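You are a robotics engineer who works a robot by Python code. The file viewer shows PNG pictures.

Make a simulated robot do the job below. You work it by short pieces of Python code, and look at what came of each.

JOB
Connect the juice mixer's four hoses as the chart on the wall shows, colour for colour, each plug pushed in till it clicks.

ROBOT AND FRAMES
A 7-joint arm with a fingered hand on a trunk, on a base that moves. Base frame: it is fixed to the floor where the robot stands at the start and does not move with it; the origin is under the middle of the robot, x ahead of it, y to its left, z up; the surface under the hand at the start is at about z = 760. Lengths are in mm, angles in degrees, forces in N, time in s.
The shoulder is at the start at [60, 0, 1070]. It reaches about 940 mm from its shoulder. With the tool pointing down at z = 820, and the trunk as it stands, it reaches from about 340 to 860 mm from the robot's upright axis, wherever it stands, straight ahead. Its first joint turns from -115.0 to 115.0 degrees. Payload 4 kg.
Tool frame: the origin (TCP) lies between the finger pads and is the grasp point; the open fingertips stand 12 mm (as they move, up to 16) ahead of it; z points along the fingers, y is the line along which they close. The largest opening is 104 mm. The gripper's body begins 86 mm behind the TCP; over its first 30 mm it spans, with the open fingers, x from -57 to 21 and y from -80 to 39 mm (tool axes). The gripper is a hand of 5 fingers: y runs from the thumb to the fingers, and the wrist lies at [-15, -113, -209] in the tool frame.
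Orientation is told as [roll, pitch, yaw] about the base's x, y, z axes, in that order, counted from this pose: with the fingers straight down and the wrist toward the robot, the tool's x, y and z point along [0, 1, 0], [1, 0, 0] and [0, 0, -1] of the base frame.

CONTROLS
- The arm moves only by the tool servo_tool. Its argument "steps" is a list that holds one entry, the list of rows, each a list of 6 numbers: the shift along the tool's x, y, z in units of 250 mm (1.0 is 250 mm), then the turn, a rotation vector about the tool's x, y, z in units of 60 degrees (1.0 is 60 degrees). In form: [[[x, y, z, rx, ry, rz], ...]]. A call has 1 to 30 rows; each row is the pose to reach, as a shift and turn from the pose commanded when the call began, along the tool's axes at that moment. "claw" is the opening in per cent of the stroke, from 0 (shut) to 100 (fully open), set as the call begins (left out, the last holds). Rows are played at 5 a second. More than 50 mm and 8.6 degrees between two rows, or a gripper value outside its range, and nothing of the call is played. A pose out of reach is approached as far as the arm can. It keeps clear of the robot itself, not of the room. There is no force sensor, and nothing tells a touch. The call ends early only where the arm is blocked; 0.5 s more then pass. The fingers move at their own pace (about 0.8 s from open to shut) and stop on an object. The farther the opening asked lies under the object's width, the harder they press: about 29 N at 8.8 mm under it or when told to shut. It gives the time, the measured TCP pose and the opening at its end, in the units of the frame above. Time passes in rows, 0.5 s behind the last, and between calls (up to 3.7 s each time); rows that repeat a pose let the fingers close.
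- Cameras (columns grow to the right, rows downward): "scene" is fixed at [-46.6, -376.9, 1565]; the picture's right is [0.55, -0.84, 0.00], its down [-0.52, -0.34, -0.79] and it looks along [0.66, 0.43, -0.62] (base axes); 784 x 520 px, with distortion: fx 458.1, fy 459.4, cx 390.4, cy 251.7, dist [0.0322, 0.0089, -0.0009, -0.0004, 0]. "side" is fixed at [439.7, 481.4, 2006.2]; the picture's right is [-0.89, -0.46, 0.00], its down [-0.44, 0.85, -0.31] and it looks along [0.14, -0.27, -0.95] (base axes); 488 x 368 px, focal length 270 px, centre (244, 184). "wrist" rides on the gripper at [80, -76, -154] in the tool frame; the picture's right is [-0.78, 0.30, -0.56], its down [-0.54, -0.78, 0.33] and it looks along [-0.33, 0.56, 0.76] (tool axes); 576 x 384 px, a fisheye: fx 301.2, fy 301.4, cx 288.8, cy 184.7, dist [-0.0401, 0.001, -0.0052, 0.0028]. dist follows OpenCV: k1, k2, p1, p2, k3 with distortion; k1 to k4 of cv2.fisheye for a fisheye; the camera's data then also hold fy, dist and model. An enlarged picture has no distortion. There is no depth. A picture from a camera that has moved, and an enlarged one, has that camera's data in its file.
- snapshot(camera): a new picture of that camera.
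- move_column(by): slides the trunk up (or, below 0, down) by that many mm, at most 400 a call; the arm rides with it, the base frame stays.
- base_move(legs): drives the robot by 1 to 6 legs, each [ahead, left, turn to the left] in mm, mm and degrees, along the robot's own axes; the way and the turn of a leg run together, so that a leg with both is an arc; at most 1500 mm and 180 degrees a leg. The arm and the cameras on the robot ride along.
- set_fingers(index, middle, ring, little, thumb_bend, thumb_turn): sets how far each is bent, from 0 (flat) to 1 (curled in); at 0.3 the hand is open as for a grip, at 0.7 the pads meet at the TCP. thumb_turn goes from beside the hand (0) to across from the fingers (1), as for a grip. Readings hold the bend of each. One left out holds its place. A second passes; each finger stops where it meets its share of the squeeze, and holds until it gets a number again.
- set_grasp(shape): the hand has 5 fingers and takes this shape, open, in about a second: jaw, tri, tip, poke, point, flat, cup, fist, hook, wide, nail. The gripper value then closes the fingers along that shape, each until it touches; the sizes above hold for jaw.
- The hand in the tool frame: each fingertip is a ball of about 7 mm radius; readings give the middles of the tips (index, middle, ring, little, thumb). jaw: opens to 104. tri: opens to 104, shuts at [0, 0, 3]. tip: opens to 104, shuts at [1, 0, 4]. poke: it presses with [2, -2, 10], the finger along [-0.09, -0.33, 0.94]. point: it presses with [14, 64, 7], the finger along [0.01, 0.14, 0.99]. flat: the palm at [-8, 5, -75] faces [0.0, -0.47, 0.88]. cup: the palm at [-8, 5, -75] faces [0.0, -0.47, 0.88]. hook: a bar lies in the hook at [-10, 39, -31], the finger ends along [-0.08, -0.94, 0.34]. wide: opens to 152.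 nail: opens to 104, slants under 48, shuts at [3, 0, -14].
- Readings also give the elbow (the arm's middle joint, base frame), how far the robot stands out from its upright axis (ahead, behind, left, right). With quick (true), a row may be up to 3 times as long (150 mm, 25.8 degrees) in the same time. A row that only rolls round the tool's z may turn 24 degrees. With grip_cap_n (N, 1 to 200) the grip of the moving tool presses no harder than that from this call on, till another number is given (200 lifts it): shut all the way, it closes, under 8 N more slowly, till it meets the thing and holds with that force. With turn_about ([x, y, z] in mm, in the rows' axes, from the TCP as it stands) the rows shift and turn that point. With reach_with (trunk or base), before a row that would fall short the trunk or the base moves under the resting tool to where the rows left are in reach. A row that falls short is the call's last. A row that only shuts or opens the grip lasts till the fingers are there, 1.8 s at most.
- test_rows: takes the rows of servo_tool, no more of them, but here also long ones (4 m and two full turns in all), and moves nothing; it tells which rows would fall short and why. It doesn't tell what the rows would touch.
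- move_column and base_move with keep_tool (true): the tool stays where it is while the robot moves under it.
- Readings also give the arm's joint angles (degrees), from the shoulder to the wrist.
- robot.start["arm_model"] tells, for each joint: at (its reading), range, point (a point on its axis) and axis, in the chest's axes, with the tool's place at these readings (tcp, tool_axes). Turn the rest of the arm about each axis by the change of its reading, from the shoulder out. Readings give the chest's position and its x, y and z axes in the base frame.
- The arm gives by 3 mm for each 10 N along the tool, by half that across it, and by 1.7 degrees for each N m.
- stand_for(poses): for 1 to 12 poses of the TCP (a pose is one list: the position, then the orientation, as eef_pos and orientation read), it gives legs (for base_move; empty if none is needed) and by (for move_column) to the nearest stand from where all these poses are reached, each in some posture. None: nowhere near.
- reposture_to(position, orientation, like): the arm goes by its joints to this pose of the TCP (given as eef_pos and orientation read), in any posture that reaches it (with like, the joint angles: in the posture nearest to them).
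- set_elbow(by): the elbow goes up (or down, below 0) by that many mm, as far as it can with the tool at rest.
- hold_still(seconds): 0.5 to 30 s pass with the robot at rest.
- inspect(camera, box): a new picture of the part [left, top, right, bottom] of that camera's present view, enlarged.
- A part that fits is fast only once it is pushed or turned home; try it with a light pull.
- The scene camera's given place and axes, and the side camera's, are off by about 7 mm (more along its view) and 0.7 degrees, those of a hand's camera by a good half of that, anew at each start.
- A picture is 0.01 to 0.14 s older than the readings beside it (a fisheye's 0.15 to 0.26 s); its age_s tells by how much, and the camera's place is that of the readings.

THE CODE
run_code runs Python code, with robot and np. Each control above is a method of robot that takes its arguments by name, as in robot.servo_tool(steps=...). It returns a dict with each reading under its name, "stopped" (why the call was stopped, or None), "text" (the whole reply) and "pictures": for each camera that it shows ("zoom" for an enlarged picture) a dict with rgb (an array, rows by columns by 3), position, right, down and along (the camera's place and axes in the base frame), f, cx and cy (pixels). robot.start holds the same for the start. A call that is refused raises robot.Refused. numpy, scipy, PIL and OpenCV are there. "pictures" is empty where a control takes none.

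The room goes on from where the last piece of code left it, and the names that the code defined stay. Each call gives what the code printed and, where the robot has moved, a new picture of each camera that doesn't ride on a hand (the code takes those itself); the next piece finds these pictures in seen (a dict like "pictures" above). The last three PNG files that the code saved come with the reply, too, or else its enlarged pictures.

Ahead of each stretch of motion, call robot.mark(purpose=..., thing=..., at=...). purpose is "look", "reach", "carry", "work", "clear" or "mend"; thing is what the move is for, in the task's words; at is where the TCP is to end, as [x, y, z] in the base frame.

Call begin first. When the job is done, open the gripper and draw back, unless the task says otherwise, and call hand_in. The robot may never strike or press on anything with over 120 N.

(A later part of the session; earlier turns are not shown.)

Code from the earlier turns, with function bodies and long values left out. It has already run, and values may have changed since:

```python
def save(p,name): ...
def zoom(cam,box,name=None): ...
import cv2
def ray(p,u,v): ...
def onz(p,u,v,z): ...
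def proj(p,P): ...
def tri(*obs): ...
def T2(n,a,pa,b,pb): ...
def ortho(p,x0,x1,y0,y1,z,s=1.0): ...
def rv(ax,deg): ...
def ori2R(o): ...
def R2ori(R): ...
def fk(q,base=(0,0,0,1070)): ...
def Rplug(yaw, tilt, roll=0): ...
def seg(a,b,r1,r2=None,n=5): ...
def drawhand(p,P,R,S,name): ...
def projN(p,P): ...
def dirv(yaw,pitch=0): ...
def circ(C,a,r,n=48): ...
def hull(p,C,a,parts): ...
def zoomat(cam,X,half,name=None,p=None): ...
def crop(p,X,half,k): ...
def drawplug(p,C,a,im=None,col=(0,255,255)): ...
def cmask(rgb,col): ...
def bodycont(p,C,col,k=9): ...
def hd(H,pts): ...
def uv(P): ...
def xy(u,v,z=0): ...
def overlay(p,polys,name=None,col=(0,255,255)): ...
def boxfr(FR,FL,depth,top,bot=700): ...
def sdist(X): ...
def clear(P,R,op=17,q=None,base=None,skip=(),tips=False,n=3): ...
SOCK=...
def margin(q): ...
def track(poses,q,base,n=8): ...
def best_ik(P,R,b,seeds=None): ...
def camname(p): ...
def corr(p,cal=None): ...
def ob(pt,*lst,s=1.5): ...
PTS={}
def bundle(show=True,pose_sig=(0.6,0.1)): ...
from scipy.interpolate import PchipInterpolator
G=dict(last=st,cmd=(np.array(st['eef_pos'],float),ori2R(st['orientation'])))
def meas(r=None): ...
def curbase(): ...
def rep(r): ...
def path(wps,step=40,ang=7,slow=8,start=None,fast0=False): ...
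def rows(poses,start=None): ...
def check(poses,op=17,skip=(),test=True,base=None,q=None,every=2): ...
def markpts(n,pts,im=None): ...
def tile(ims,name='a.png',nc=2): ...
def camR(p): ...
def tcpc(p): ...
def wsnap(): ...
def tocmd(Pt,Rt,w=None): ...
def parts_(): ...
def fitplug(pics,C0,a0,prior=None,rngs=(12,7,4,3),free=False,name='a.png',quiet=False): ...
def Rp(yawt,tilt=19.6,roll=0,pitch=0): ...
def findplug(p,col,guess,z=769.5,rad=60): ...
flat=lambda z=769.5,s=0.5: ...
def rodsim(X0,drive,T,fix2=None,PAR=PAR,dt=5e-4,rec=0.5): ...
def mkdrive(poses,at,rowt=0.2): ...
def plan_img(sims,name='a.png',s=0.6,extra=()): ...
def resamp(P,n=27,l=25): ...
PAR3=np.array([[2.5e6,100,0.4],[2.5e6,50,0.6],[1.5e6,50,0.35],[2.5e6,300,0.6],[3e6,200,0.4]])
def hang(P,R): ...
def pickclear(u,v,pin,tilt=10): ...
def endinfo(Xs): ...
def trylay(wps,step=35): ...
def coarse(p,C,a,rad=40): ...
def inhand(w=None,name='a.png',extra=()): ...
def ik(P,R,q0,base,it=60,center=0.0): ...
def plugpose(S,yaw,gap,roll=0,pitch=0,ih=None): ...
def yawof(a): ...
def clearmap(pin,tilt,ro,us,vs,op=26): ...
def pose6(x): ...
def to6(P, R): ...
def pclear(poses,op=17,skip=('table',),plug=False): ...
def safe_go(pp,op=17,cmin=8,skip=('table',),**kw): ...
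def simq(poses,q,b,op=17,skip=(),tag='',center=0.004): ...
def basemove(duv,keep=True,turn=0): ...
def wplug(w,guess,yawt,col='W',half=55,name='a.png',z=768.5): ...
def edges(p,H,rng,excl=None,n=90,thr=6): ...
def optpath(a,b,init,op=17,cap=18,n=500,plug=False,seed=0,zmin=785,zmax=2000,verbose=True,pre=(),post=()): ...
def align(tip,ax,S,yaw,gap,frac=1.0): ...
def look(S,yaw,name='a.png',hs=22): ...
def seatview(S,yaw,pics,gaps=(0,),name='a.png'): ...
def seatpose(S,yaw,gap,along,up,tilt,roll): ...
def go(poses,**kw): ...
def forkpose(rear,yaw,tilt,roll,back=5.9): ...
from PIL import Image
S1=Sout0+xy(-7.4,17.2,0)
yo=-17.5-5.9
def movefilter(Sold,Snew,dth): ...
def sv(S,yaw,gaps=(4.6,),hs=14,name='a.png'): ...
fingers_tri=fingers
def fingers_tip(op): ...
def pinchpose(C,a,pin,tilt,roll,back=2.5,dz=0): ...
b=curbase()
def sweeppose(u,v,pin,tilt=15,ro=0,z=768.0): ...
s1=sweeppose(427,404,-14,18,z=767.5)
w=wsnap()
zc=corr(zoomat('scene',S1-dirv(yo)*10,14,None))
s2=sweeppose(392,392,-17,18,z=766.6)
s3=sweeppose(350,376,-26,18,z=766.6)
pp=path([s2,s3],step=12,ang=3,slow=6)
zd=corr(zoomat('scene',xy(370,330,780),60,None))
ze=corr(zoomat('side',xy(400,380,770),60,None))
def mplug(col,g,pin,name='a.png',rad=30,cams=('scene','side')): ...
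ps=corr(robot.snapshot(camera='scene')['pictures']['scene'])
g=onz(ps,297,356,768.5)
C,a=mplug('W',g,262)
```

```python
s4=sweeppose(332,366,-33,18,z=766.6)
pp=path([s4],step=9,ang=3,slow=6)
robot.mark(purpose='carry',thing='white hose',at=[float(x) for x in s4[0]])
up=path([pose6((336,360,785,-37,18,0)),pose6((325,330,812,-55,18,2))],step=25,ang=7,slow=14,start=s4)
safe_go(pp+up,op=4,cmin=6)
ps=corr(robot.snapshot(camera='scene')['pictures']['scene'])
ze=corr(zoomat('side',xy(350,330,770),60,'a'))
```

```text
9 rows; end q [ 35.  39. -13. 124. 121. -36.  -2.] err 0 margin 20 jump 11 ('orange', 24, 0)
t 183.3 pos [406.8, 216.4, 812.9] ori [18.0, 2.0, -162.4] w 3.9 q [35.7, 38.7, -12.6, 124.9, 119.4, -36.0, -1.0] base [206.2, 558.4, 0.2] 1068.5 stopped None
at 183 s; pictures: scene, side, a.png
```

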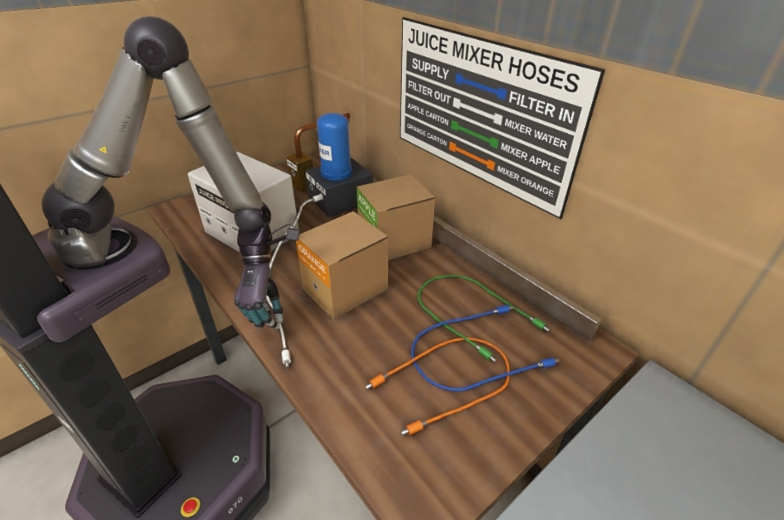

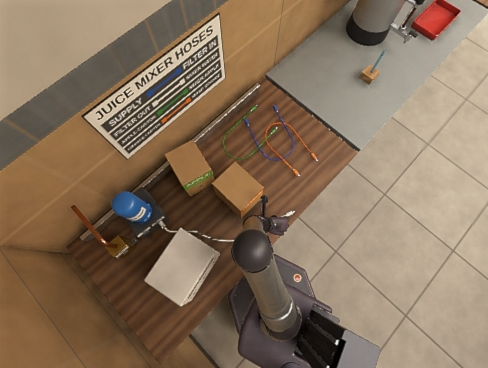

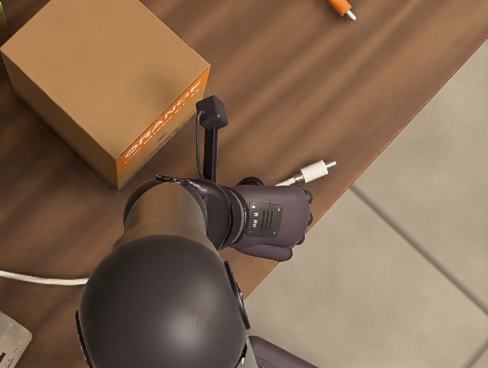

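```python
g=onz(ps,286,357,768.5)
C,a=mplug('W',g,245);W2=(C,a)
for sk in (-6,-12):
  print(sk,[clear(*pinchpose(C,a,yawof(a)+17.5+sk,tilt,ro),30,skip=('table',),n=1)[0][1] for tilt,ro in ((18,3),(18,7),(24,3),(24,6))])
print({k:(v.round(1).tolist()) for k,v in PTS.items()});print(SOCK)
zm=corr(zoomat('scene',xy(372,720,820),30,'b'))
```

```text
[305.8 263.2] 769.5 pin 247.0
-6 [-1, 10, -15, -6]
-12 [3, 11, -16, -9]
{'B1': [765.9, -177.5, 769.8], 'B2': [671.8, -327.5, 769.9], 'G2': [769.0, -266.0, 770.0], 'O1': [428.1, -41.3, 769.8], 'O2': [375.4, -215.0, 769.9], 'W1': [503.2, -7.3, 770.4], 'W2': [366.1, 45.3, 769.8], 'apBL': [965.2, 208.7, 929.5], 'apBR': [893.9, 92.0, 929.9], 'apFL': [822.1, 296.6, 930.3], 'apFR': [751.6, 180.0, 930.0], 'corange': [538.9, 214.7, 820.6], 'in': [886.1, 517.2, 820.7], 'mapple': [570.0, 504.6, 820.7], 'morange': [574.3, 575.5, 820.9], 'orBL': [719.2, 231.7, 927.4], 'orBR': [679.5, 99.4, 929.4], 'orFL': [559.4, 278.3, 930.1], 'orFR': [519.5, 147.8, 928.8], 'out': [864.9, 448.6, 820.8], 'supply': [925.8, 644.6, 820.7], 'f0i': [596.4, 37.5, 1132.3], 'f0m': [597.7, 20.9, 1131.4], 'f0r': [597.8, 3.8, 1135.4], 'f0t': [478.3, 30.7, 1133.4], 'f1i': [528.7, 0.1, 810.8], 'f1m': [527.3, -16.7, 805.9]}
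{'supply': ([923, 647, 821], -17.5), 'in': ([884, 520, 821], -17.5), 'out': ([862, 451, 821], -17.5), 'water': ([580, 647, 821], -4.3), 'morange': ([575, 577, 821], -4.3), 'mapple': ([570, 507, 821], -4.3), 'corange': ([536, 218, 821], -17.4), 'capple': ([786, 240, 821], -31.6)}
at 183 s; pictures: a.png, b.png
```

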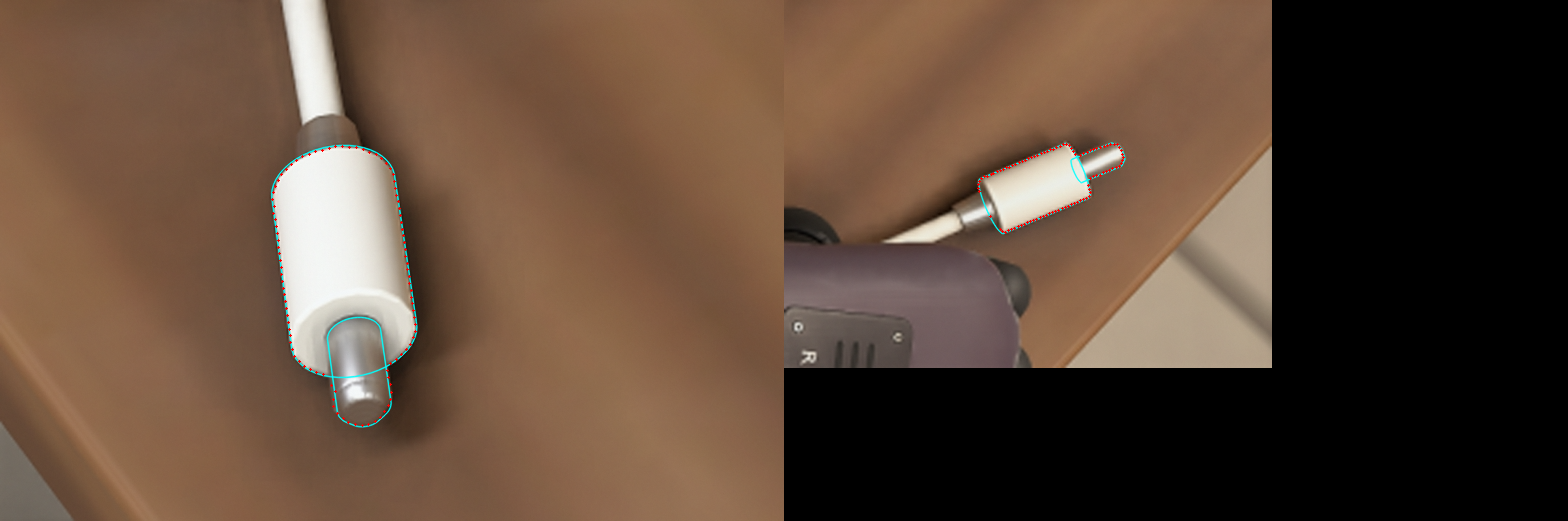

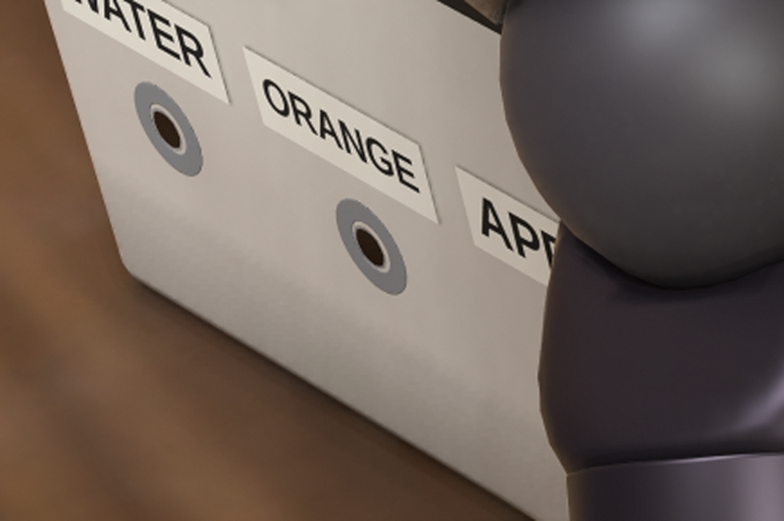

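```python
Sw=onz(zm,168,129,820.6);print('water',Sw,uv(Sw),'orange chk',onz(zm,371,247,820.6),PTS['morange']);PTS['water']=Sw
ym=-4.3
def resample(H,n):
    s=np.r_[0,np.cumsum(np.linalg.norm(np.diff(H,axis=0),axis=1))];return PchipInterpolator(s,H)(np.linspace(0,s[-1],n)),s[-1]
Cout=S1-dirv(yo)*13.55
H=np.array([C,C-a*25,xy(340,370,765),xy(395,490,765),xy(480,590,785),xy(560,636,805),Cout-dirv(yo)*25,Cout]);X0,Lh=resample(H,26);print(Lh)
pin0=yawof(a)+17.5-360*(yawof(a)+17.5>180);print(pin0)
Pg,Rg=pinchpose(C,a,pin0-10,16,7,back=2.5,dz=-0.5);print(to6(Pg,Rg),clear(Pg,Rg,30,skip=('table',),n=2))
AT=Rg.T@a;G['ih']=(Rg.T@(C-Pg),AT);print(G['ih'])
Pe,Re=plugpose(Sw,ym,14,roll=8);print(to6(Pe,Re),clear(*plugpose(Sw,ym,-14.2,roll=8),17,tips=True,n=2))
wps=[pose6(x) for x in [(300,275,815,pin0-6,20,7),(285,380,880,-80,32,7),(290,520,930,-35,40,5),(290,660,910,-8,35,5),(295,750,855,2,24,7)]]+[(Pe,Re)]
pc=path(wps,step=40,ang=7.5,start=(Pg,Rg));print(len(pc),pclear(pc,17,plug=True).round())
d,T=mkdrive([(Pg,Rg)]+pc,AT);o=rodsim(X0,d,T+1,fix2=True,PAR=PAR3,rec=1.0)
plan_img([list(o[:,0][:6]),list(o[-1])],'a.png')
for X in o[:,0]:print([int(x) for x in X[::2,2]])
pre=path([pose6((300,285,815,-95,17,6)),(Pg+[0,0,25],Rg),(Pg,Rg)],step=30,ang=7.5)
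q,*_=simq(pre,np.array(G['last']['joint angles']),b,op=30,skip=('table',));simq(pc,q,b,skip=('table',))
print(robot.test_rows(steps=[rows(pre[1::2]+[(Pg,Rg)]+pc[1::2]+[pc[-1]])])['text'][:600])
```

```text
water [580.8 647.9 820.6] [359.1 792.5] orange chk [575.2 576.3 820.6] [574.3 575.5 820.9]
609.1081731767014
-112.95694060961796
[ 306.9  266.4  771.8 -123.    16.     7. ] [('orange', 16), ('apple', 234)]
(array([ 2.5, -0.5,  3.2]), array([ 0.9, -0.2,  0.3]))
[315.3 782.  823.    3.1  15.1   7.9] [('mixer', 7), ('table', 50)]
23 [ 24.  39.  54.  68.  80.  93. 110. 101. 103. 110. 118. 115. 107. 104.
  99.  83.  72.  62.  54.  44.  31.  19.  12.]
[770, 768, 765, 764, 764, 764, 768, 777, 787, 798, 807, 816, 820]
[858, 845, 821, 794, 774, 765, 764, 764, 770, 781, 796, 810, 820]
[907, 885, 847, 806, 777, 765, 764, 765, 770, 781, 796, 810, 820]
[926, 899, 852, 807, 777, 765, 764, 765, 771, 781, 795, 810, 820]
[861, 846, 817, 790, 772, 765, 764, 765, 771, 781, 795, 810, 820]
[822, 818, 800, 782, 770, 764, 764, 765, 771, 781, 795, 810, 820]
[822, 818, 800, 782, 770, 764, 764, 765, 771, 781, 795, 810, 820]
 12 rows; end q [ 72.  54.  13.  93. 148. -66.  17.] err 0 margin 12 jump 5 ('orange', 16, 11)
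 23 rows; end q [  2.  44.  48. 130. 115. -68.  27.] err 7 margin 0 jump 7 ('orange', 24, 0)
would fall short: row 13, 14, 15, 16, 17, 18, 19 (row 13: the arm would meet the robot's body; short by 23.0 mm and 7.0 degrees; another posture of the arm reaches the last pose; with reach_with the robot looks for a place from which the rows are in reach)
fingertips at the last pose, as now bent (base frame): [[534.0, 642.0, 817.0], [513.0, 653.0, 865.0], [497.0, 661.0, 869.0], [484.0, 665.0, 873.0], [537.0, 661.0, 821.0]]
at 183 s; pictures: scene, side, a.png
```

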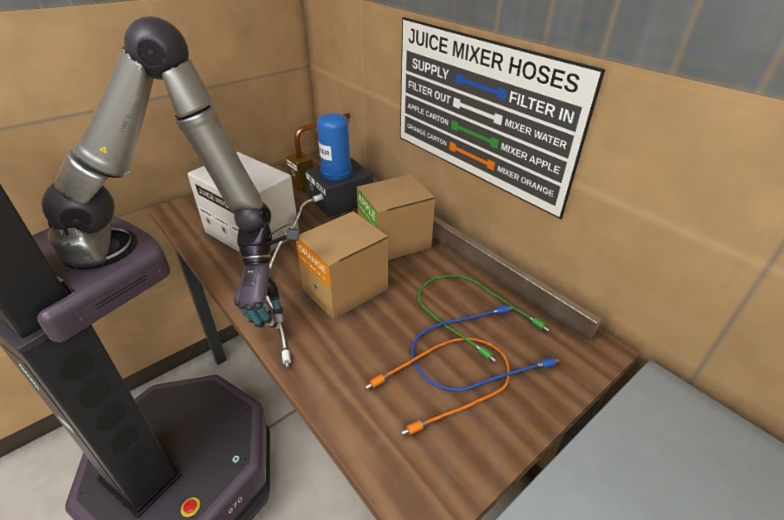

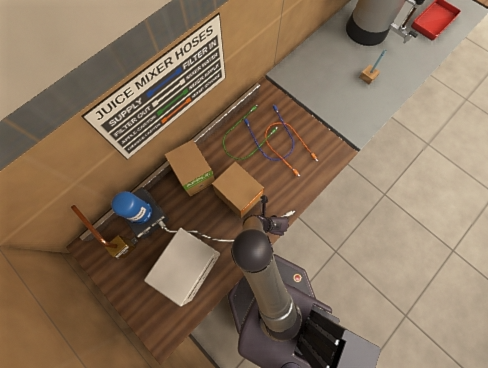

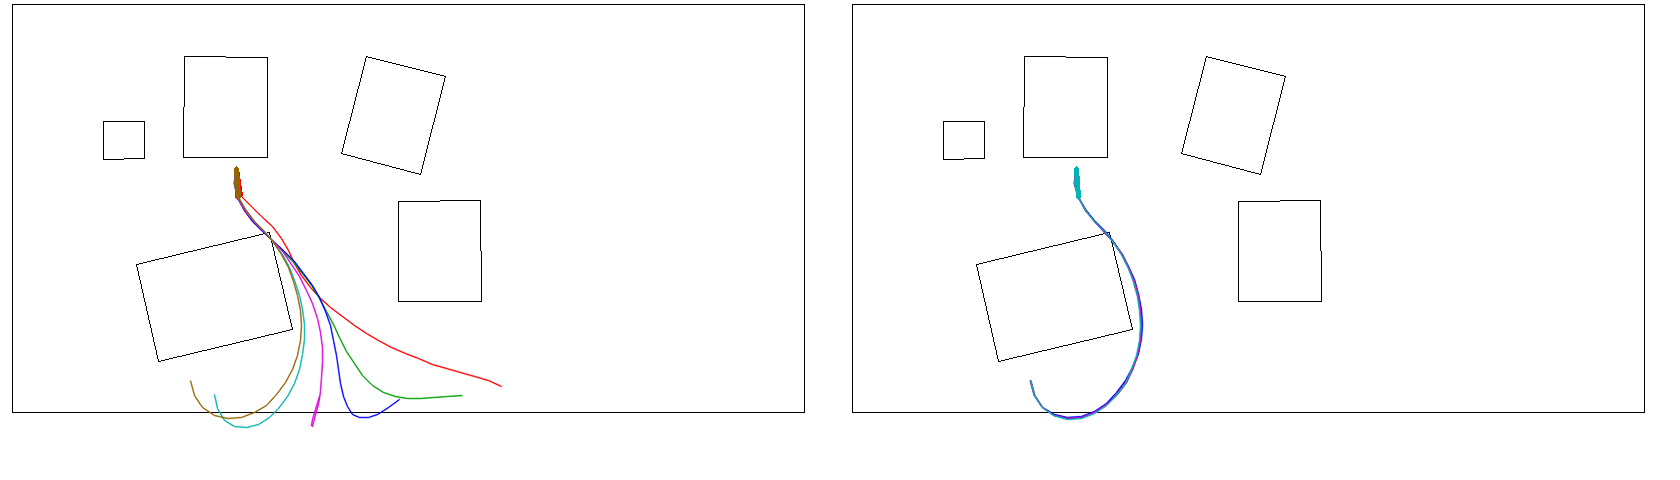

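```python
def testshift(poses,duv,dz=0):
    D=xy(-duv[0],-duv[1],-dz);P0,R0=G['cmd']
    ps_=[(P0+D,R0)]+[(P+D,R) for P,R in poses]
    if len(ps_)>30:
        idx=np.unique(np.round(np.linspace(0,len(ps_)-1,30)).astype(int));ps_=[ps_[i] for i in idx]
    return robot.test_rows(steps=[rows(ps_)])['text'].split('\n')[0][:300]
for duv in [(-80,0),(-120,0),(-160,0),(-140,-60)]:
    print(duv,testshift(pre+pc+[plugpose(Sw,ym,-25,roll=8)],duv))
    bb=(*(np.array(b[:2])+xy(*duv,0)[:2]),b[2],b[3]);q,e=ik(*G['cmd'],np.array(G['last']['joint angles']),bb);q,*_=simq(pre,q,bb,op=30,skip=('table',));simq(pc,q,bb,skip=('table',))
```

```text
(-80, 0) every row is in reach
 12 rows; end q [ 68.  61.  18.  79. 148. -76.  20.] err 0 margin 13 jump 5 ('orange', 16, 11)
 23 rows; end q [ 11.  48.  48. 121. 109. -71.  15.] err 0 margin 10 jump 7 ('orange', 24, 0)
(-120, 0) every row is in reach
 12 rows; end q [ 66.  65.  20.  71. 148. -81.  21.] err 0 margin 13 jump 5 ('orange', 16, 11)
 23 rows; end q [ 14.  49.  47. 115. 108. -72.   9.] err 0 margin 16 jump 7 ('orange', 24, 0)
(-160, 0) every row is in reach
 12 rows; end q [ 63.  70.  22.  61. 148. -87.  21.] err 0 margin 13 jump 5 ('orange', 16, 11)
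 23 rows; end q [ 15.  51.  46. 109. 107. -72.   3.] err 0 margin 18 jump 7 ('orange', 24, 0)
(-140, -60) every row is in reach
 12 rows; end q [ 63.  64.  25.  75. 148. -81.  28.] err 0 margin 13 jump 6 ('orange', 16, 11)
 23 rows; end q [  8.  56.  49. 104. 109. -78.   7.] err 0 margin 17 jump 6 ('orange', 24, 0)
at 183 s; pictures: scene, side
```

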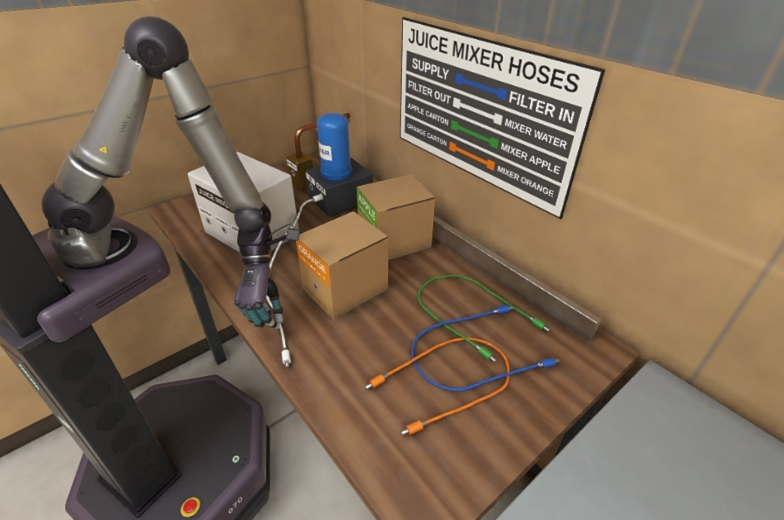

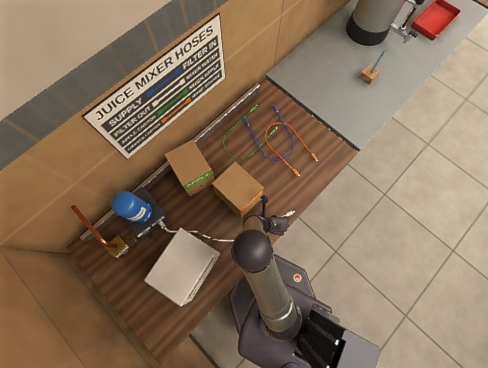

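```python
robot.mark(purpose='reach',thing='white hose free plug',at=[float(x) for x in Pg])
basemove((-120,-30),keep=True)
print(to6(*G['cmd']),to6(*meas()))
G['cmd']=meas()
Pp=Pg+[0,0,22]
pre=path([pose6((300,285,815,-95,17,6)),(Pp,Rg)],step=30,ang=7.5)
safe_go(pre,op=30,cmin=10,claw=30,grip_cap_n=10)
w=wsnap();Cw,aw=wplug(w,C,247,'W');print('cmd',to6(*G['cmd']),'meas',to6(*meas()),'cam',to6(*tcpc(w)),G['last']['fingertips'])
```

```text
t 186.3 pos [405.3, 214.1, 810.6] ori [18.0, 1.9, -162.6] w 3.9 q [33.0, 45.0, -2.8, 106.2, 132.0, -51.2, -7.9] base [81.8, 566.6, -0.2] 1068.2 stopped None
base uv [-92.4 565. ]
[322.7 325.9 810.6 -55.1  18.    2. ] [322.2 326.1 810.6 -55.1  18.    1.9]
 11 rows; end q [ 64.  61.  21.  76. 150. -81.  23.] err 0 margin 13 jump 5 ('orange', 27, 10)
t 189.0 pos [372.1, 162.2, 794.0] ori [15.9, 7.0, 129.3] w 28.8 q [62.0, 59.6, 17.6, 77.2, 152.8, -79.2, 21.6] base [82.0, 566.6, -0.2] 1067.8 stopped None
plug [303.5 265.5] 768.3 pin -113.5 tool [-2.5  5.8 25.4]
cmd [ 306.9  266.4  793.8 -123.    16.     7. ] meas [ 306.1  266.6  794.  -123.2   15.9    7. ] cam [ 308.3  267.9  793.9 -123.1   15.9    7. ] [[0.6, 22.9, 3.7], [-7.3, -2.1, -47.0], [-25.5, -6.5, -54.8], [-36.8, -7.7, -61.9], [0.0, -23.4, 2.9]]
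at 189 s; pictures: scene, side, a.png
```

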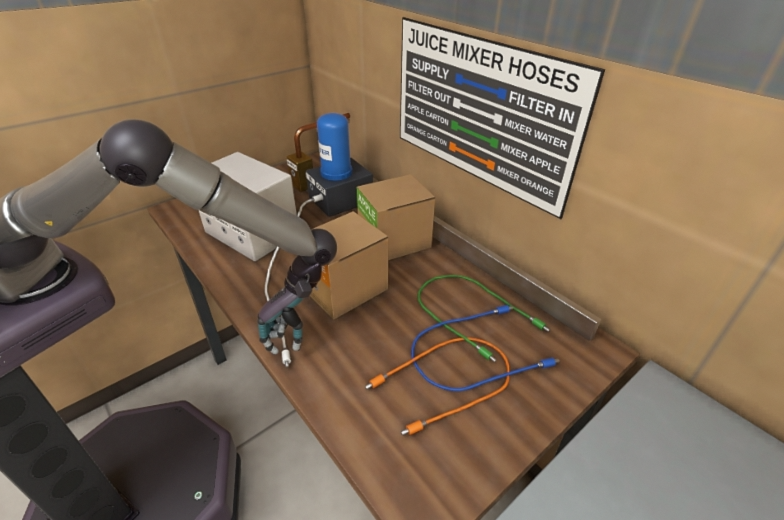

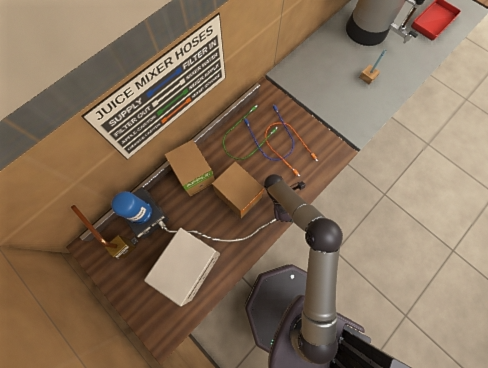

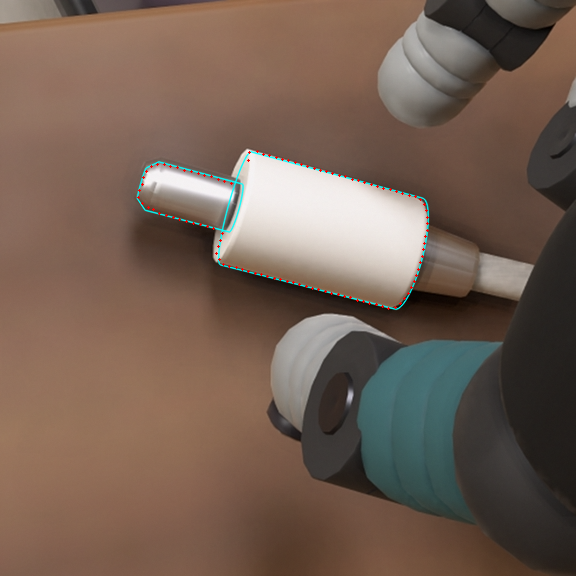

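```python
rep(robot.hold_still(seconds=0.5))
w=wsnap();Cw,aw=wplug(w,C,247,'W');print('cmd',to6(*G['cmd']),'meas',to6(*meas()),'cam',to6(*tcpc(w)))
zc=corr(zoomat('scene',C+[0,0,12],22,None));Pm,Rm=meas();im=drawplug(zc,C,a)
for i in (0,4):
    X=Pm+Rm@np.array(G['last']['fingertips'][i]);c_=proj(zc,X);k_=zc['f']/((X-zc['position'])@zc['along']);cv2.circle(im,(int(c_[0]),int(c_[1])),int(7*k_),(255,0,255),1,cv2.LINE_AA)
save(im,'b.png')
```

```text
t 189.5 pos [372.1, 162.2, 794.0] ori [15.9, 7.0, 129.3] w 28.8 q [62.0, 59.7, 17.5, 77.1, 152.8, -79.3, 21.6] base [82.0, 566.6, -0.2] 1067.8 stopped None
plug [303.7 265.6] 768.3 pin -113.0 tool [-2.5  5.8 25.2]
cmd [ 306.9  266.4  793.8 -123.    16.     7. ] meas [ 306.1  266.6  794.  -123.2   15.9    7. ] cam [ 308.3  267.9  793.8 -123.2   15.9    7. ]
at 189 s; pictures: scene, side, a.png, b.png
```

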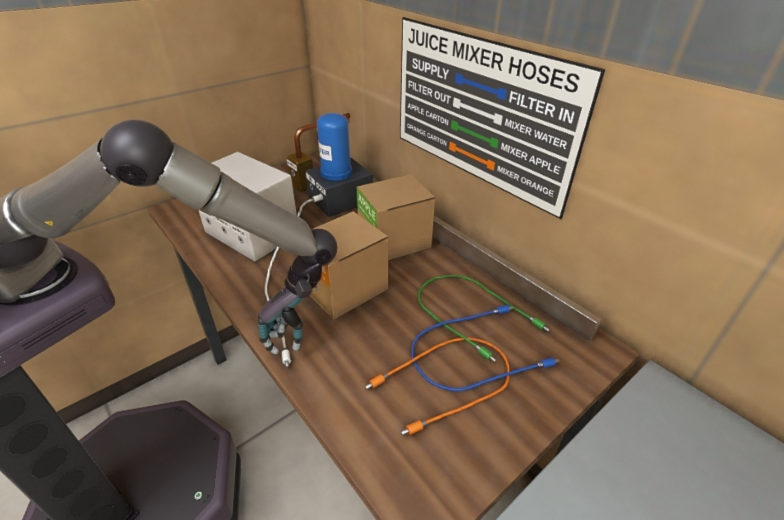

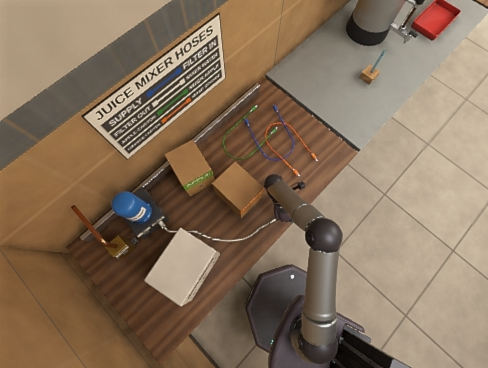

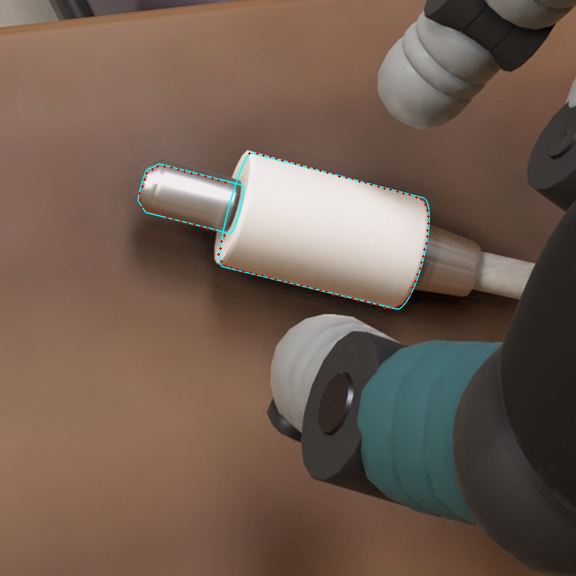

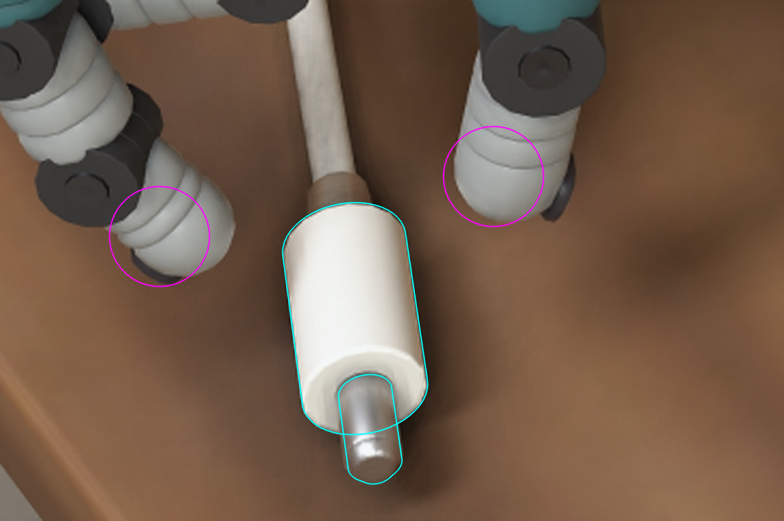

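```python
Pc,Rc=tcpc(w);Pt,Rt=pinchpose(Cw,aw,-123,16,7,back=2.8,dz=-0.3);Pg=G['cmd'][0]+(Pt-Pc);Pg[2]=771.6;Rg=Rt
G['ih']=(Rg.T@(Cw-Pt),Rg.T@aw);print(to6(Pg,Rg),G['ih'])
dn=path([(Pg+[0,0,9],Rg),(Pg,Rg)],step=9,ang=4,slow=4)
Pe,Re=plugpose(Sw,ym,16,roll=8)
wps=[pose6(x) for x in [(298,275,815,-119,20,7),(285,380,880,-80,32,7),(290,520,925,-35,38,5),(290,660,905,-8,33,5),(293,750,855,2,24,7)]]+[(Pe,Re)]
pc=path(wps,step=40,ang=7.5,start=(Pg,Rg));pc=[(Pg+[0,0,5],Rg)]+pc+[pc[-1]];print(len(pc),testshift(dn+pc,(0,0)))
def ihzoom():
    w=wsnap();Pc,Rc=tcpc(w);return corr(zoomat('wrist',Pc+Rc@[9,0,5],48,None,w))
go(dn);go([(Pg,Rg)]*2,claw=5,grip_cap_n=12);print(G['last']['fingertips'])
z_a=ihzoom()
if 11<G['last']['gripper_width']<20:
    robot.mark(purpose='carry',thing='white hose free plug',at=[float(x) for x in Pe])
    go(pc);print(G['last']['fingertips'])
    z_b=ihzoom();z_c=corr(zoomat('scene',Sw-dirv(ym)*22,24,None));w=wsnap()
    tile([z_a['rgb'],z_b['rgb']],'a.png');save(z_c,'b.png')
else: save(z_a,'a.png')
```

```text
[ 303.5  267.5  771.6 -123.    16.     7. ] (array([ 2.7, -0.5,  3.5]), array([ 0.9, -0.2,  0.3]))
25 every row is in reach
t 190.6 pos [370.2, 164.5, 774.7] ori [15.9, 6.8, 129.4] w 29.7 q [66.3, 63.1, 24.4, 77.3, 146.4, -79.6, 25.8] base [82.0, 566.6, -0.2] 1067.3 stopped None
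t 192.1 pos [369.5, 165.6, 773.6] ori [15.8, 6.8, 129.4] w 12.2 q [66.3, 63.2, 24.5, 77.3, 146.3, -79.5, 25.9] base [82.0, 566.6, -0.2] 1066.6 stopped None
[[1.6, 12.2, 3.7], [-7.9, -3.4, -54.8], [-25.4, -6.1, -63.1], [-35.8, -7.7, -68.0], [0.1, -13.7, 3.2]]
t 197.6 pos [533.3, 652.6, 823.4] ori [15.9, 7.9, -104.3] w 5.6 q [10.2, 52.6, 49.6, 112.0, 107.6, -75.6, 12.0] base [82.0, 566.6, -0.2] 1068.2 stopped None
[[0.7, 8.9, 3.6], [-9.3, -3.9, -47.1], [-25.2, -6.9, -56.7], [-36.8, -8.7, -61.1], [-0.9, -10.4, 3.1]]
at 198 s; pictures: scene, side, a.png, b.png
```

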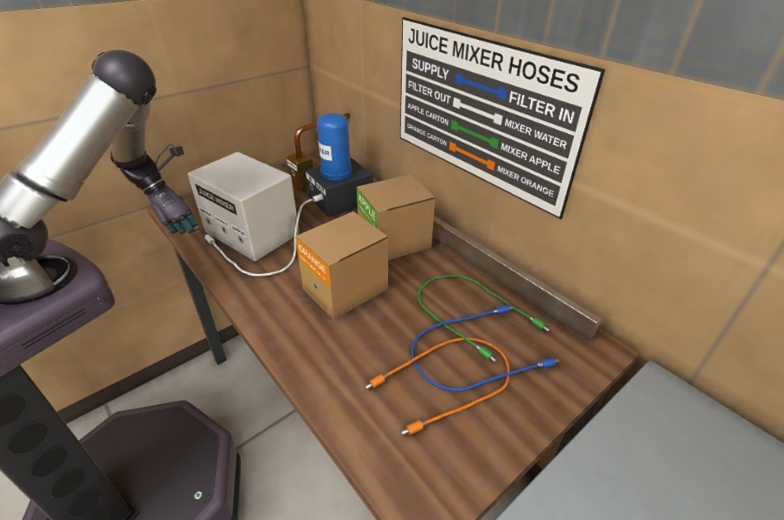

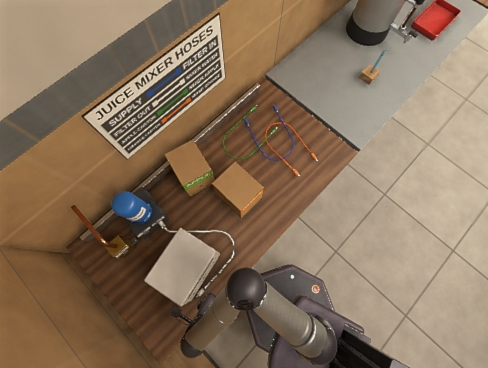

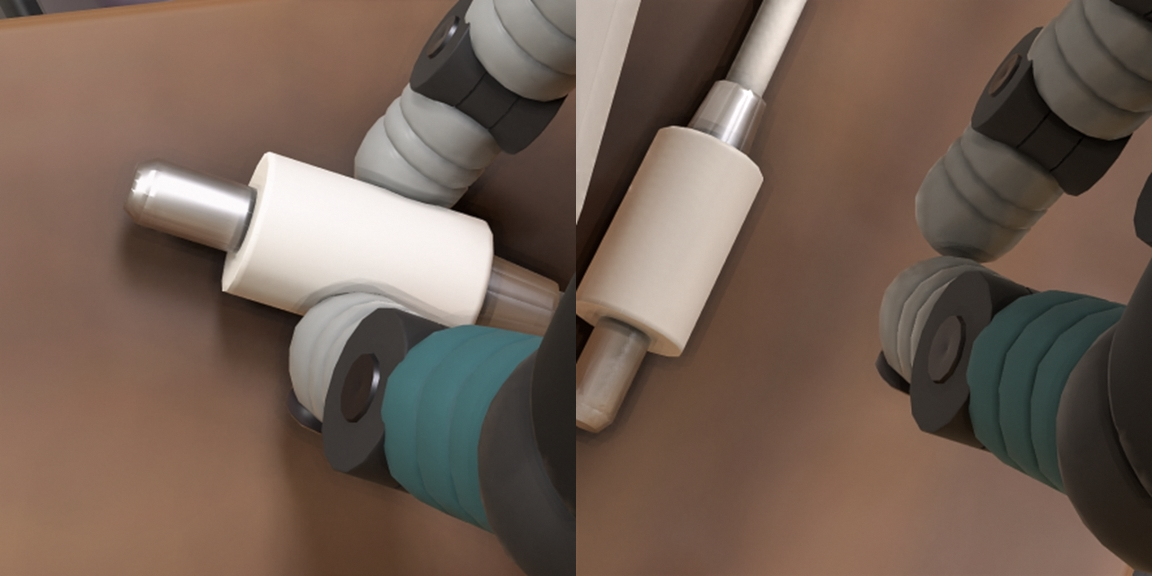

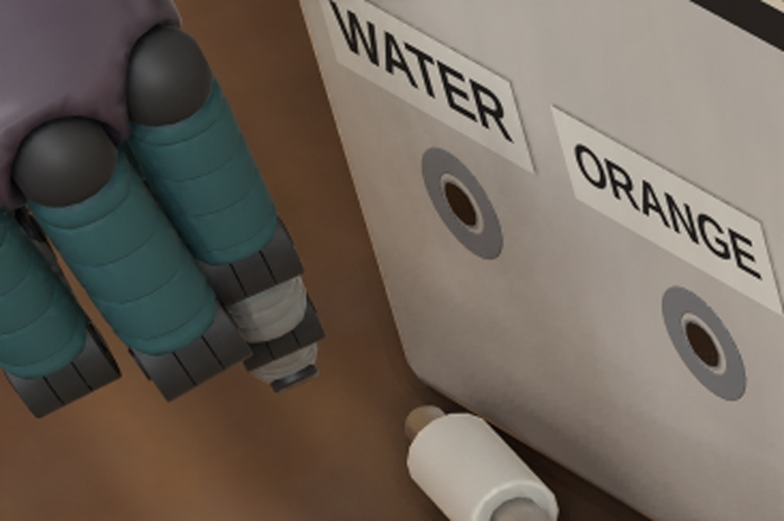

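```python
ps=corr(robot.snapshot(camera='scene')['pictures']['scene']);g=onz(ps,210,240,768.5);print(uv(g))
w=wsnap();Image.fromarray(w['rgb']).resize((1152,768)).save('w.png')
C,a=mplug('W',g,100,cams=('scene','side'))
ze=corr(zoomat('side',xy(450,680,770),75,None));zd=corr(zoomat('scene',xy(420,660,790),75,None));tile([zd['rgb'],ze['rgb']],'b.png')
print('dist to face',(Sw-C)@dirv(ym),'along face from WATER',(C-Sw)@dirv(ym+90))
```

```text
[345.  777.5]
[348.1 781.9] 768.8 pin 98.3
dist to face 13.131661693145825 along face from WATER -7.863738554068794
at 198 s; pictures: w.png, a.png, b.png
```

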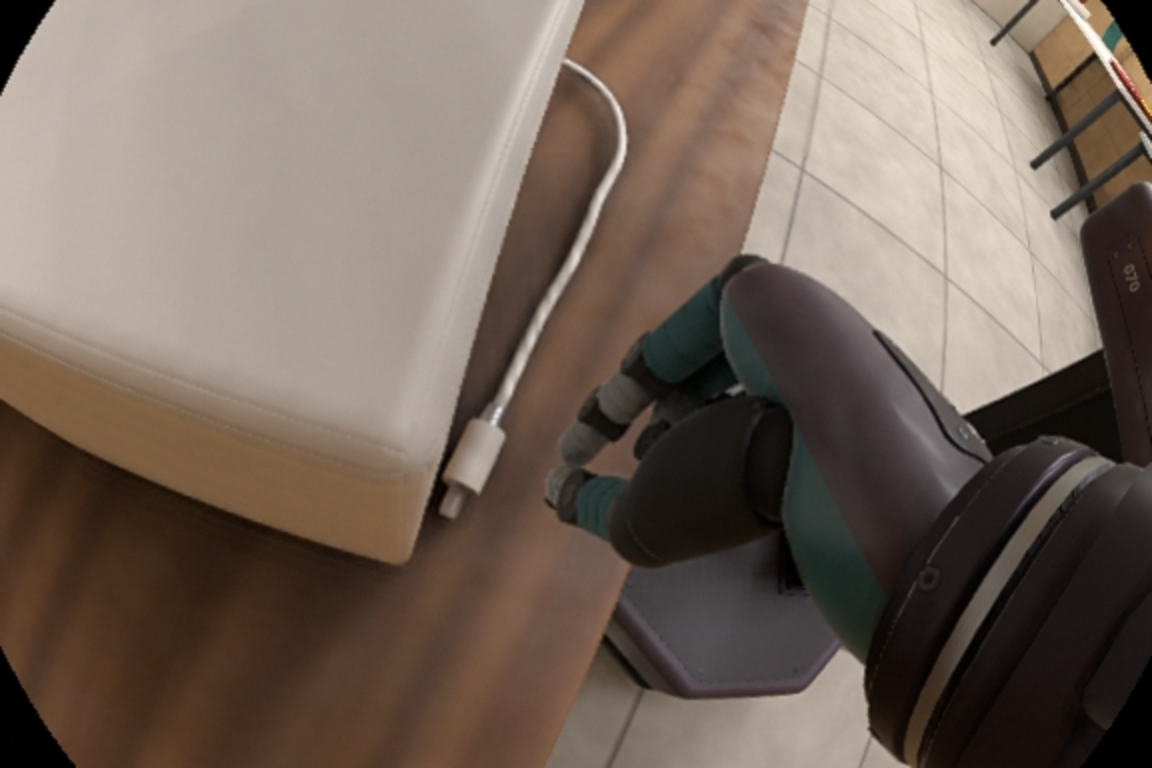

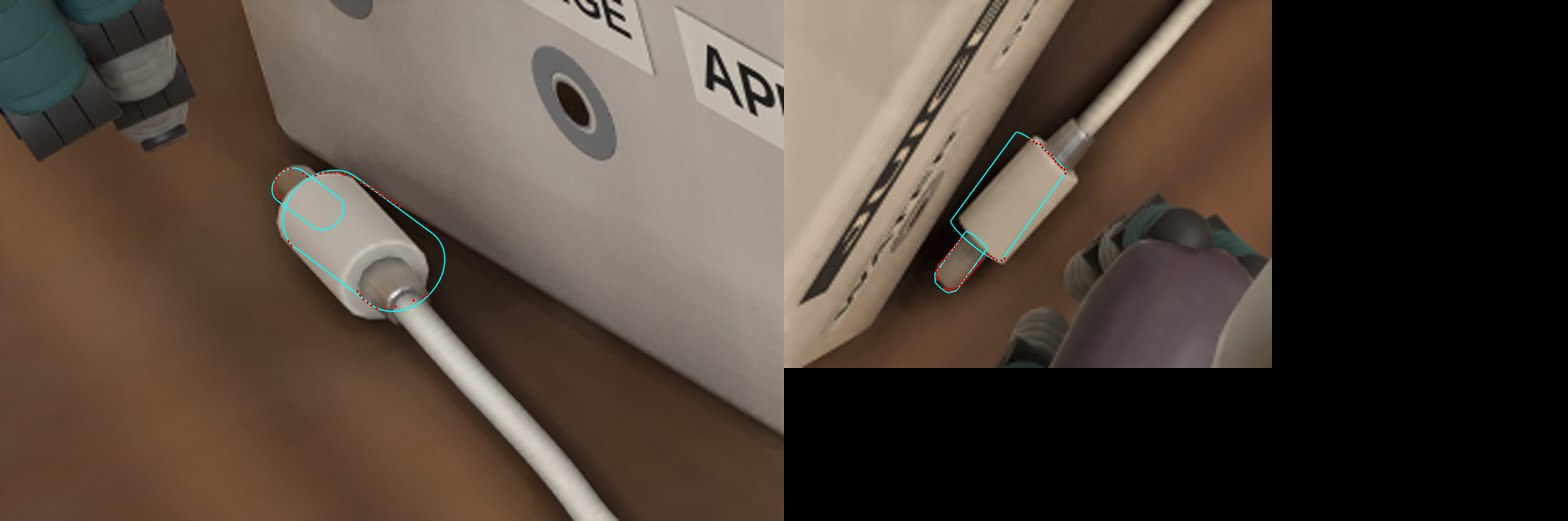

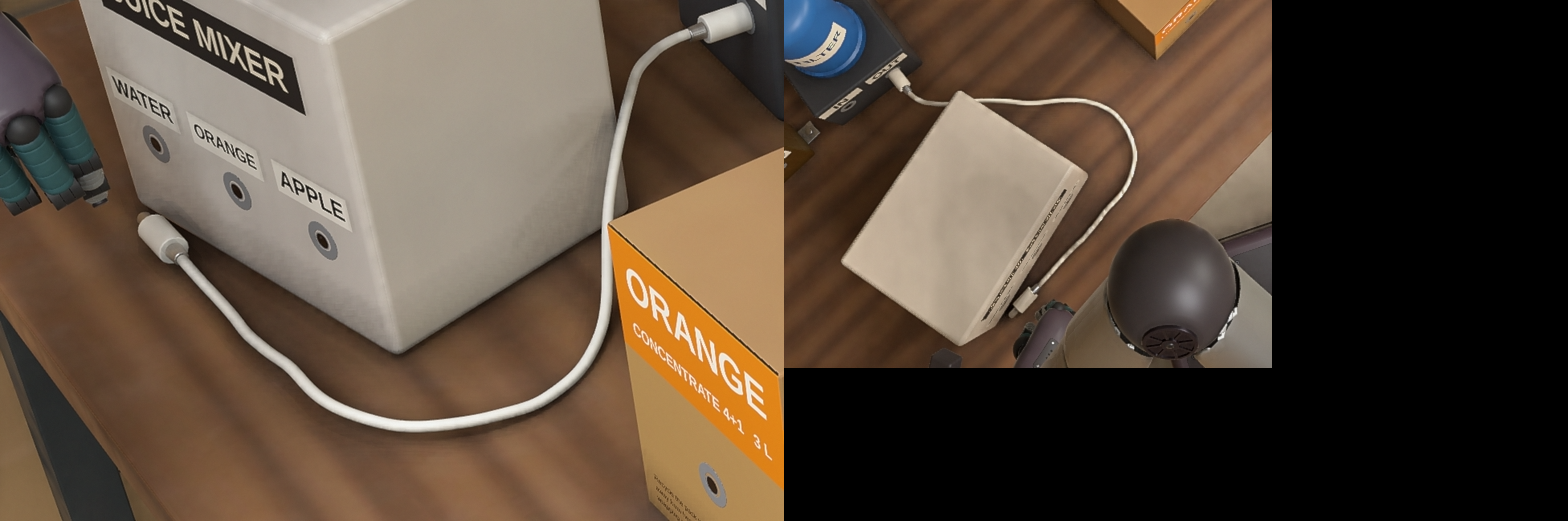

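```python
C,a=mplug('W',xy(345,781,768.5),88,name='a.png');W2=(C,a)
pts=[(185,265),(215,300),(248,338),(288,365),(325,403),(370,422),(420,427),(480,419),(540,403),(585,365)]
Hh=np.array([onz(zd,*p_,764) for p_ in pts])
for h in Hh:print(uv(h).round(),round((Sw-h)@dirv(ym)))
for tilt in (28,32,36):
  for ro in (0,5):
    s1=sweeppose(362,672,10,tilt,ro,z=767.5);print(tilt,ro,clear(*s1,4,tips=True,n=3))
fingers=fingers_tri
for u,v,pin in [(310,775,100),(300,770,100),(305,760,100),(300,760,105)]:
    print(u,v,pin,[clear(xy(u,v,772),Rp(pin+sk,12.5,-4),26,skip=('table',),n=1) for sk in (0,-6)])
fingers=fingers_tip
```

```text
[345.7 780.7] 769.4 pin 91.9
[347. 757.] 19
[348. 717.] 28
[348. 675.] 38
[355. 641.] 39
[357. 600.] 46
[368. 572.] 42
[386. 552.] 29
[412. 539.] 6
[442. 531.] -21
[475. 543.] -56
28 0 [('table', 0), ('mixer', 4), ('orange', 213)]
28 5 [('table', 0), ('mixer', 5), ('orange', 210)]
32 0 [('table', 0), ('mixer', 17), ('orange', 214)]
32 5 [('table', 0), ('mixer', 17), ('orange', 211)]
36 0 [('table', 0), ('mixer', 18), ('orange', 215)]
36 5 [('table', 0), ('mixer', 18), ('orange', 212)]
310 775 100 [[('mixer', 4)], [('mixer', 5)]]
300 770 100 [[('mixer', 15)], [('mixer', 16)]]
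305 760 100 [[('mixer', 13)], [('mixer', 13)]]
300 760 105 [[('mixer', 16)], [('mixer', 17)]]
at 198 s; pictures: a.png
```

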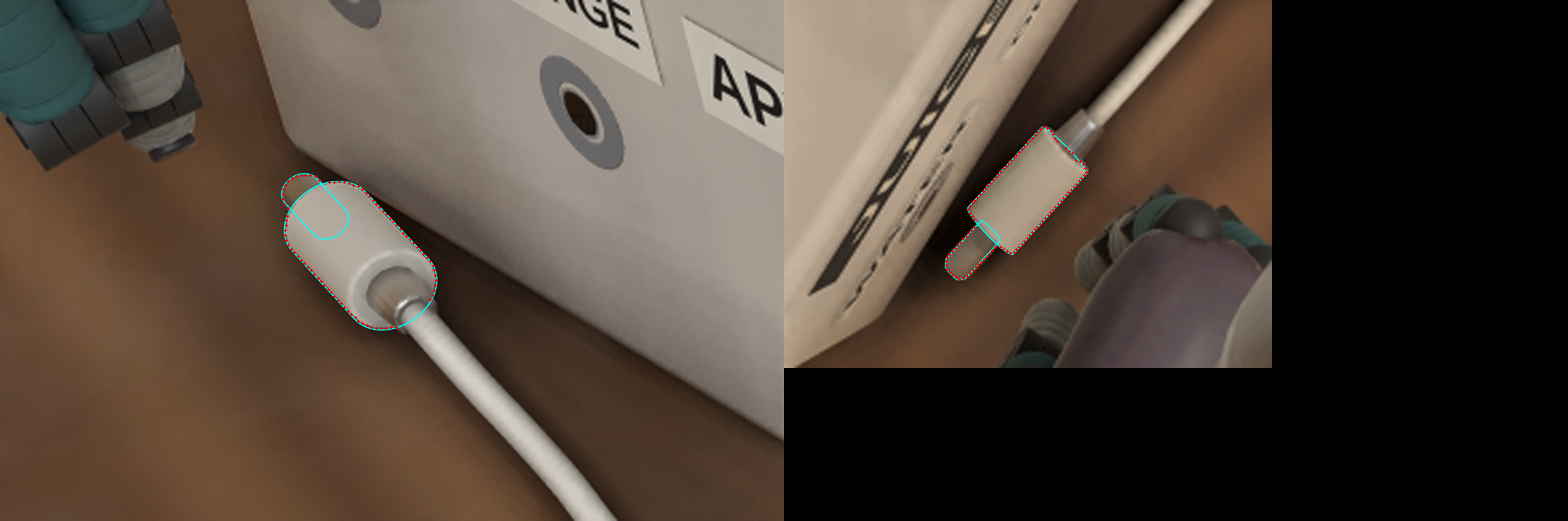

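```python
b=curbase()
s1=sweeppose(366.5,674,12,33,2,z=767.8);s2=sweeppose(333,670,16,30,1,z=767.2)
p_in=path([pose6((340,725,820,8,28,5)),(s1[0]+xy(-3,0,24),s1[1]),s1],step=28,ang=7,slow=6)
p_sw=path([s2],step=10,ang=3,slow=6,start=s1)
pk=(xy(302,770,772),Rp(100,12.5,-4))
p_up=path([(s2[0]+xy(2,3,22),s2[1]),pose6((320,720,815,55,20,-2)),(pk[0]+[0,0,40],pk[1]),pk],start=s2,step=30,ang=7.5)
print(pclear(p_in+p_sw,4).round());print(testshift(p_in+p_sw+p_up,(0,0)))
simq(p_in+p_sw+p_up,np.array(G['last']['joint angles']),b,op=4,skip=('table',))
robot.mark(purpose='mend',thing='white hose',at=[float(x) for x in s2[0]])
if safe_go(p_in,op=4,cmin=8,claw=4,grip_cap_n=5):
    print(to6(*meas()));zd=corr(zoomat('scene',xy(350,720,780),35,'a'))
```

```text
[32. 32. 26. 22. 18. 15. 13. 12. 17. 23. 32. 39. 45.]
every row is in reach
 29 rows; end q [ 19.  50.  27. 135.  14. -46. -11.] err 0 margin 14 jump 8 ('mixer', 18, 7)
 8 rows; end q [ 13.  58.  31. 124.  71. -69.  34.] err 0 margin 27 jump 8 ('mixer', 18, 7)
t 199.9 pos [549.7, 533.3, 771.8] ori [33.1, 1.8, -95.6] w 5.3 q [12.8, 57.7, 31.6, 124.0, 71.1, -70.0, 34.4] base [82.0, 566.6, -0.2] 1069.4 stopped None
[363.9 673.9 771.8  11.9  33.1   1.8]
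at 200 s; pictures: scene, side, a.png
```

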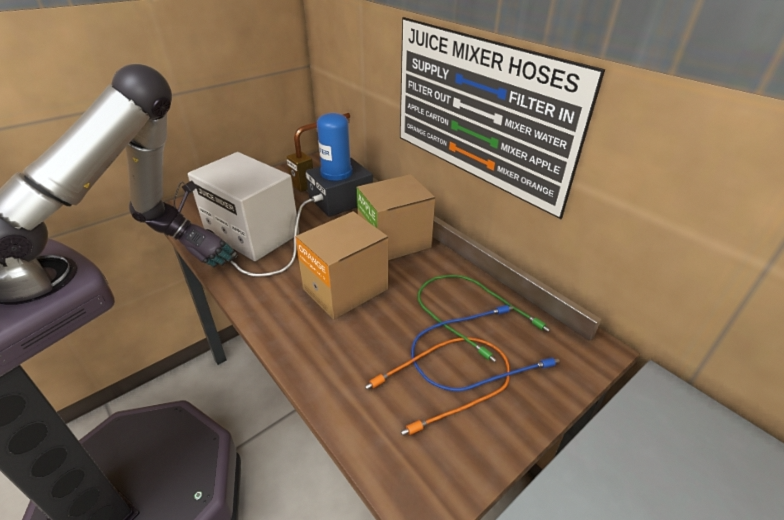

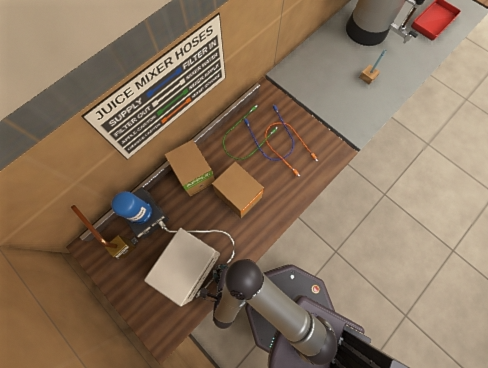

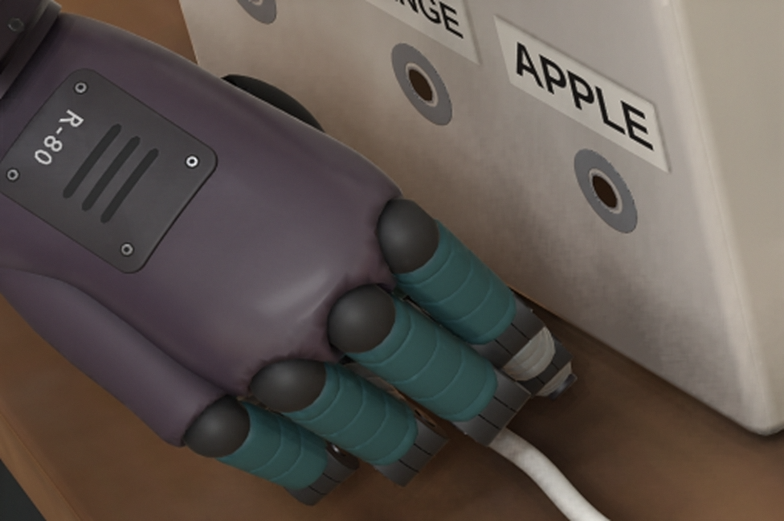

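```python
go(p_sw)
w=wsnap();Image.fromarray(w['rgb']).resize((1152,768)).save('w.png')
pw=corr(w);print(to6(*meas()))
try:
    g=findplug(pw,'W',xy(305,775,768.5),768.5,rad=35);print(uv(g));Cw,aw=wplug(w,g,102,'W')
except Exception as e:print(e)
```

```text
t 201.5 pos [519.2, 539.8, 772.0] ori [30.2, 0.9, -91.6] w 6.0 q [12.0, 56.6, 31.7, 129.2, 69.9, -70.2, 34.5] base [82.0, 566.6, -0.2] 1069.3 stopped None
[332.8 670.9 772.   15.9  30.2   0.9]
code33:5: RuntimeWarning: Mean of empty slice.
  s=d>0.75*d.max();return onz(p,xx[s].mean(),yy[s].mean(),z)
numpy/_core/_methods.py:144: RuntimeWarning: invalid value encountered in scalar divide
  ret = ret.dtype.type(ret / rcount)
[nan nan]
NaN is not a number from 0 to 576
at 202 s; pictures: scene, side, w.png
```

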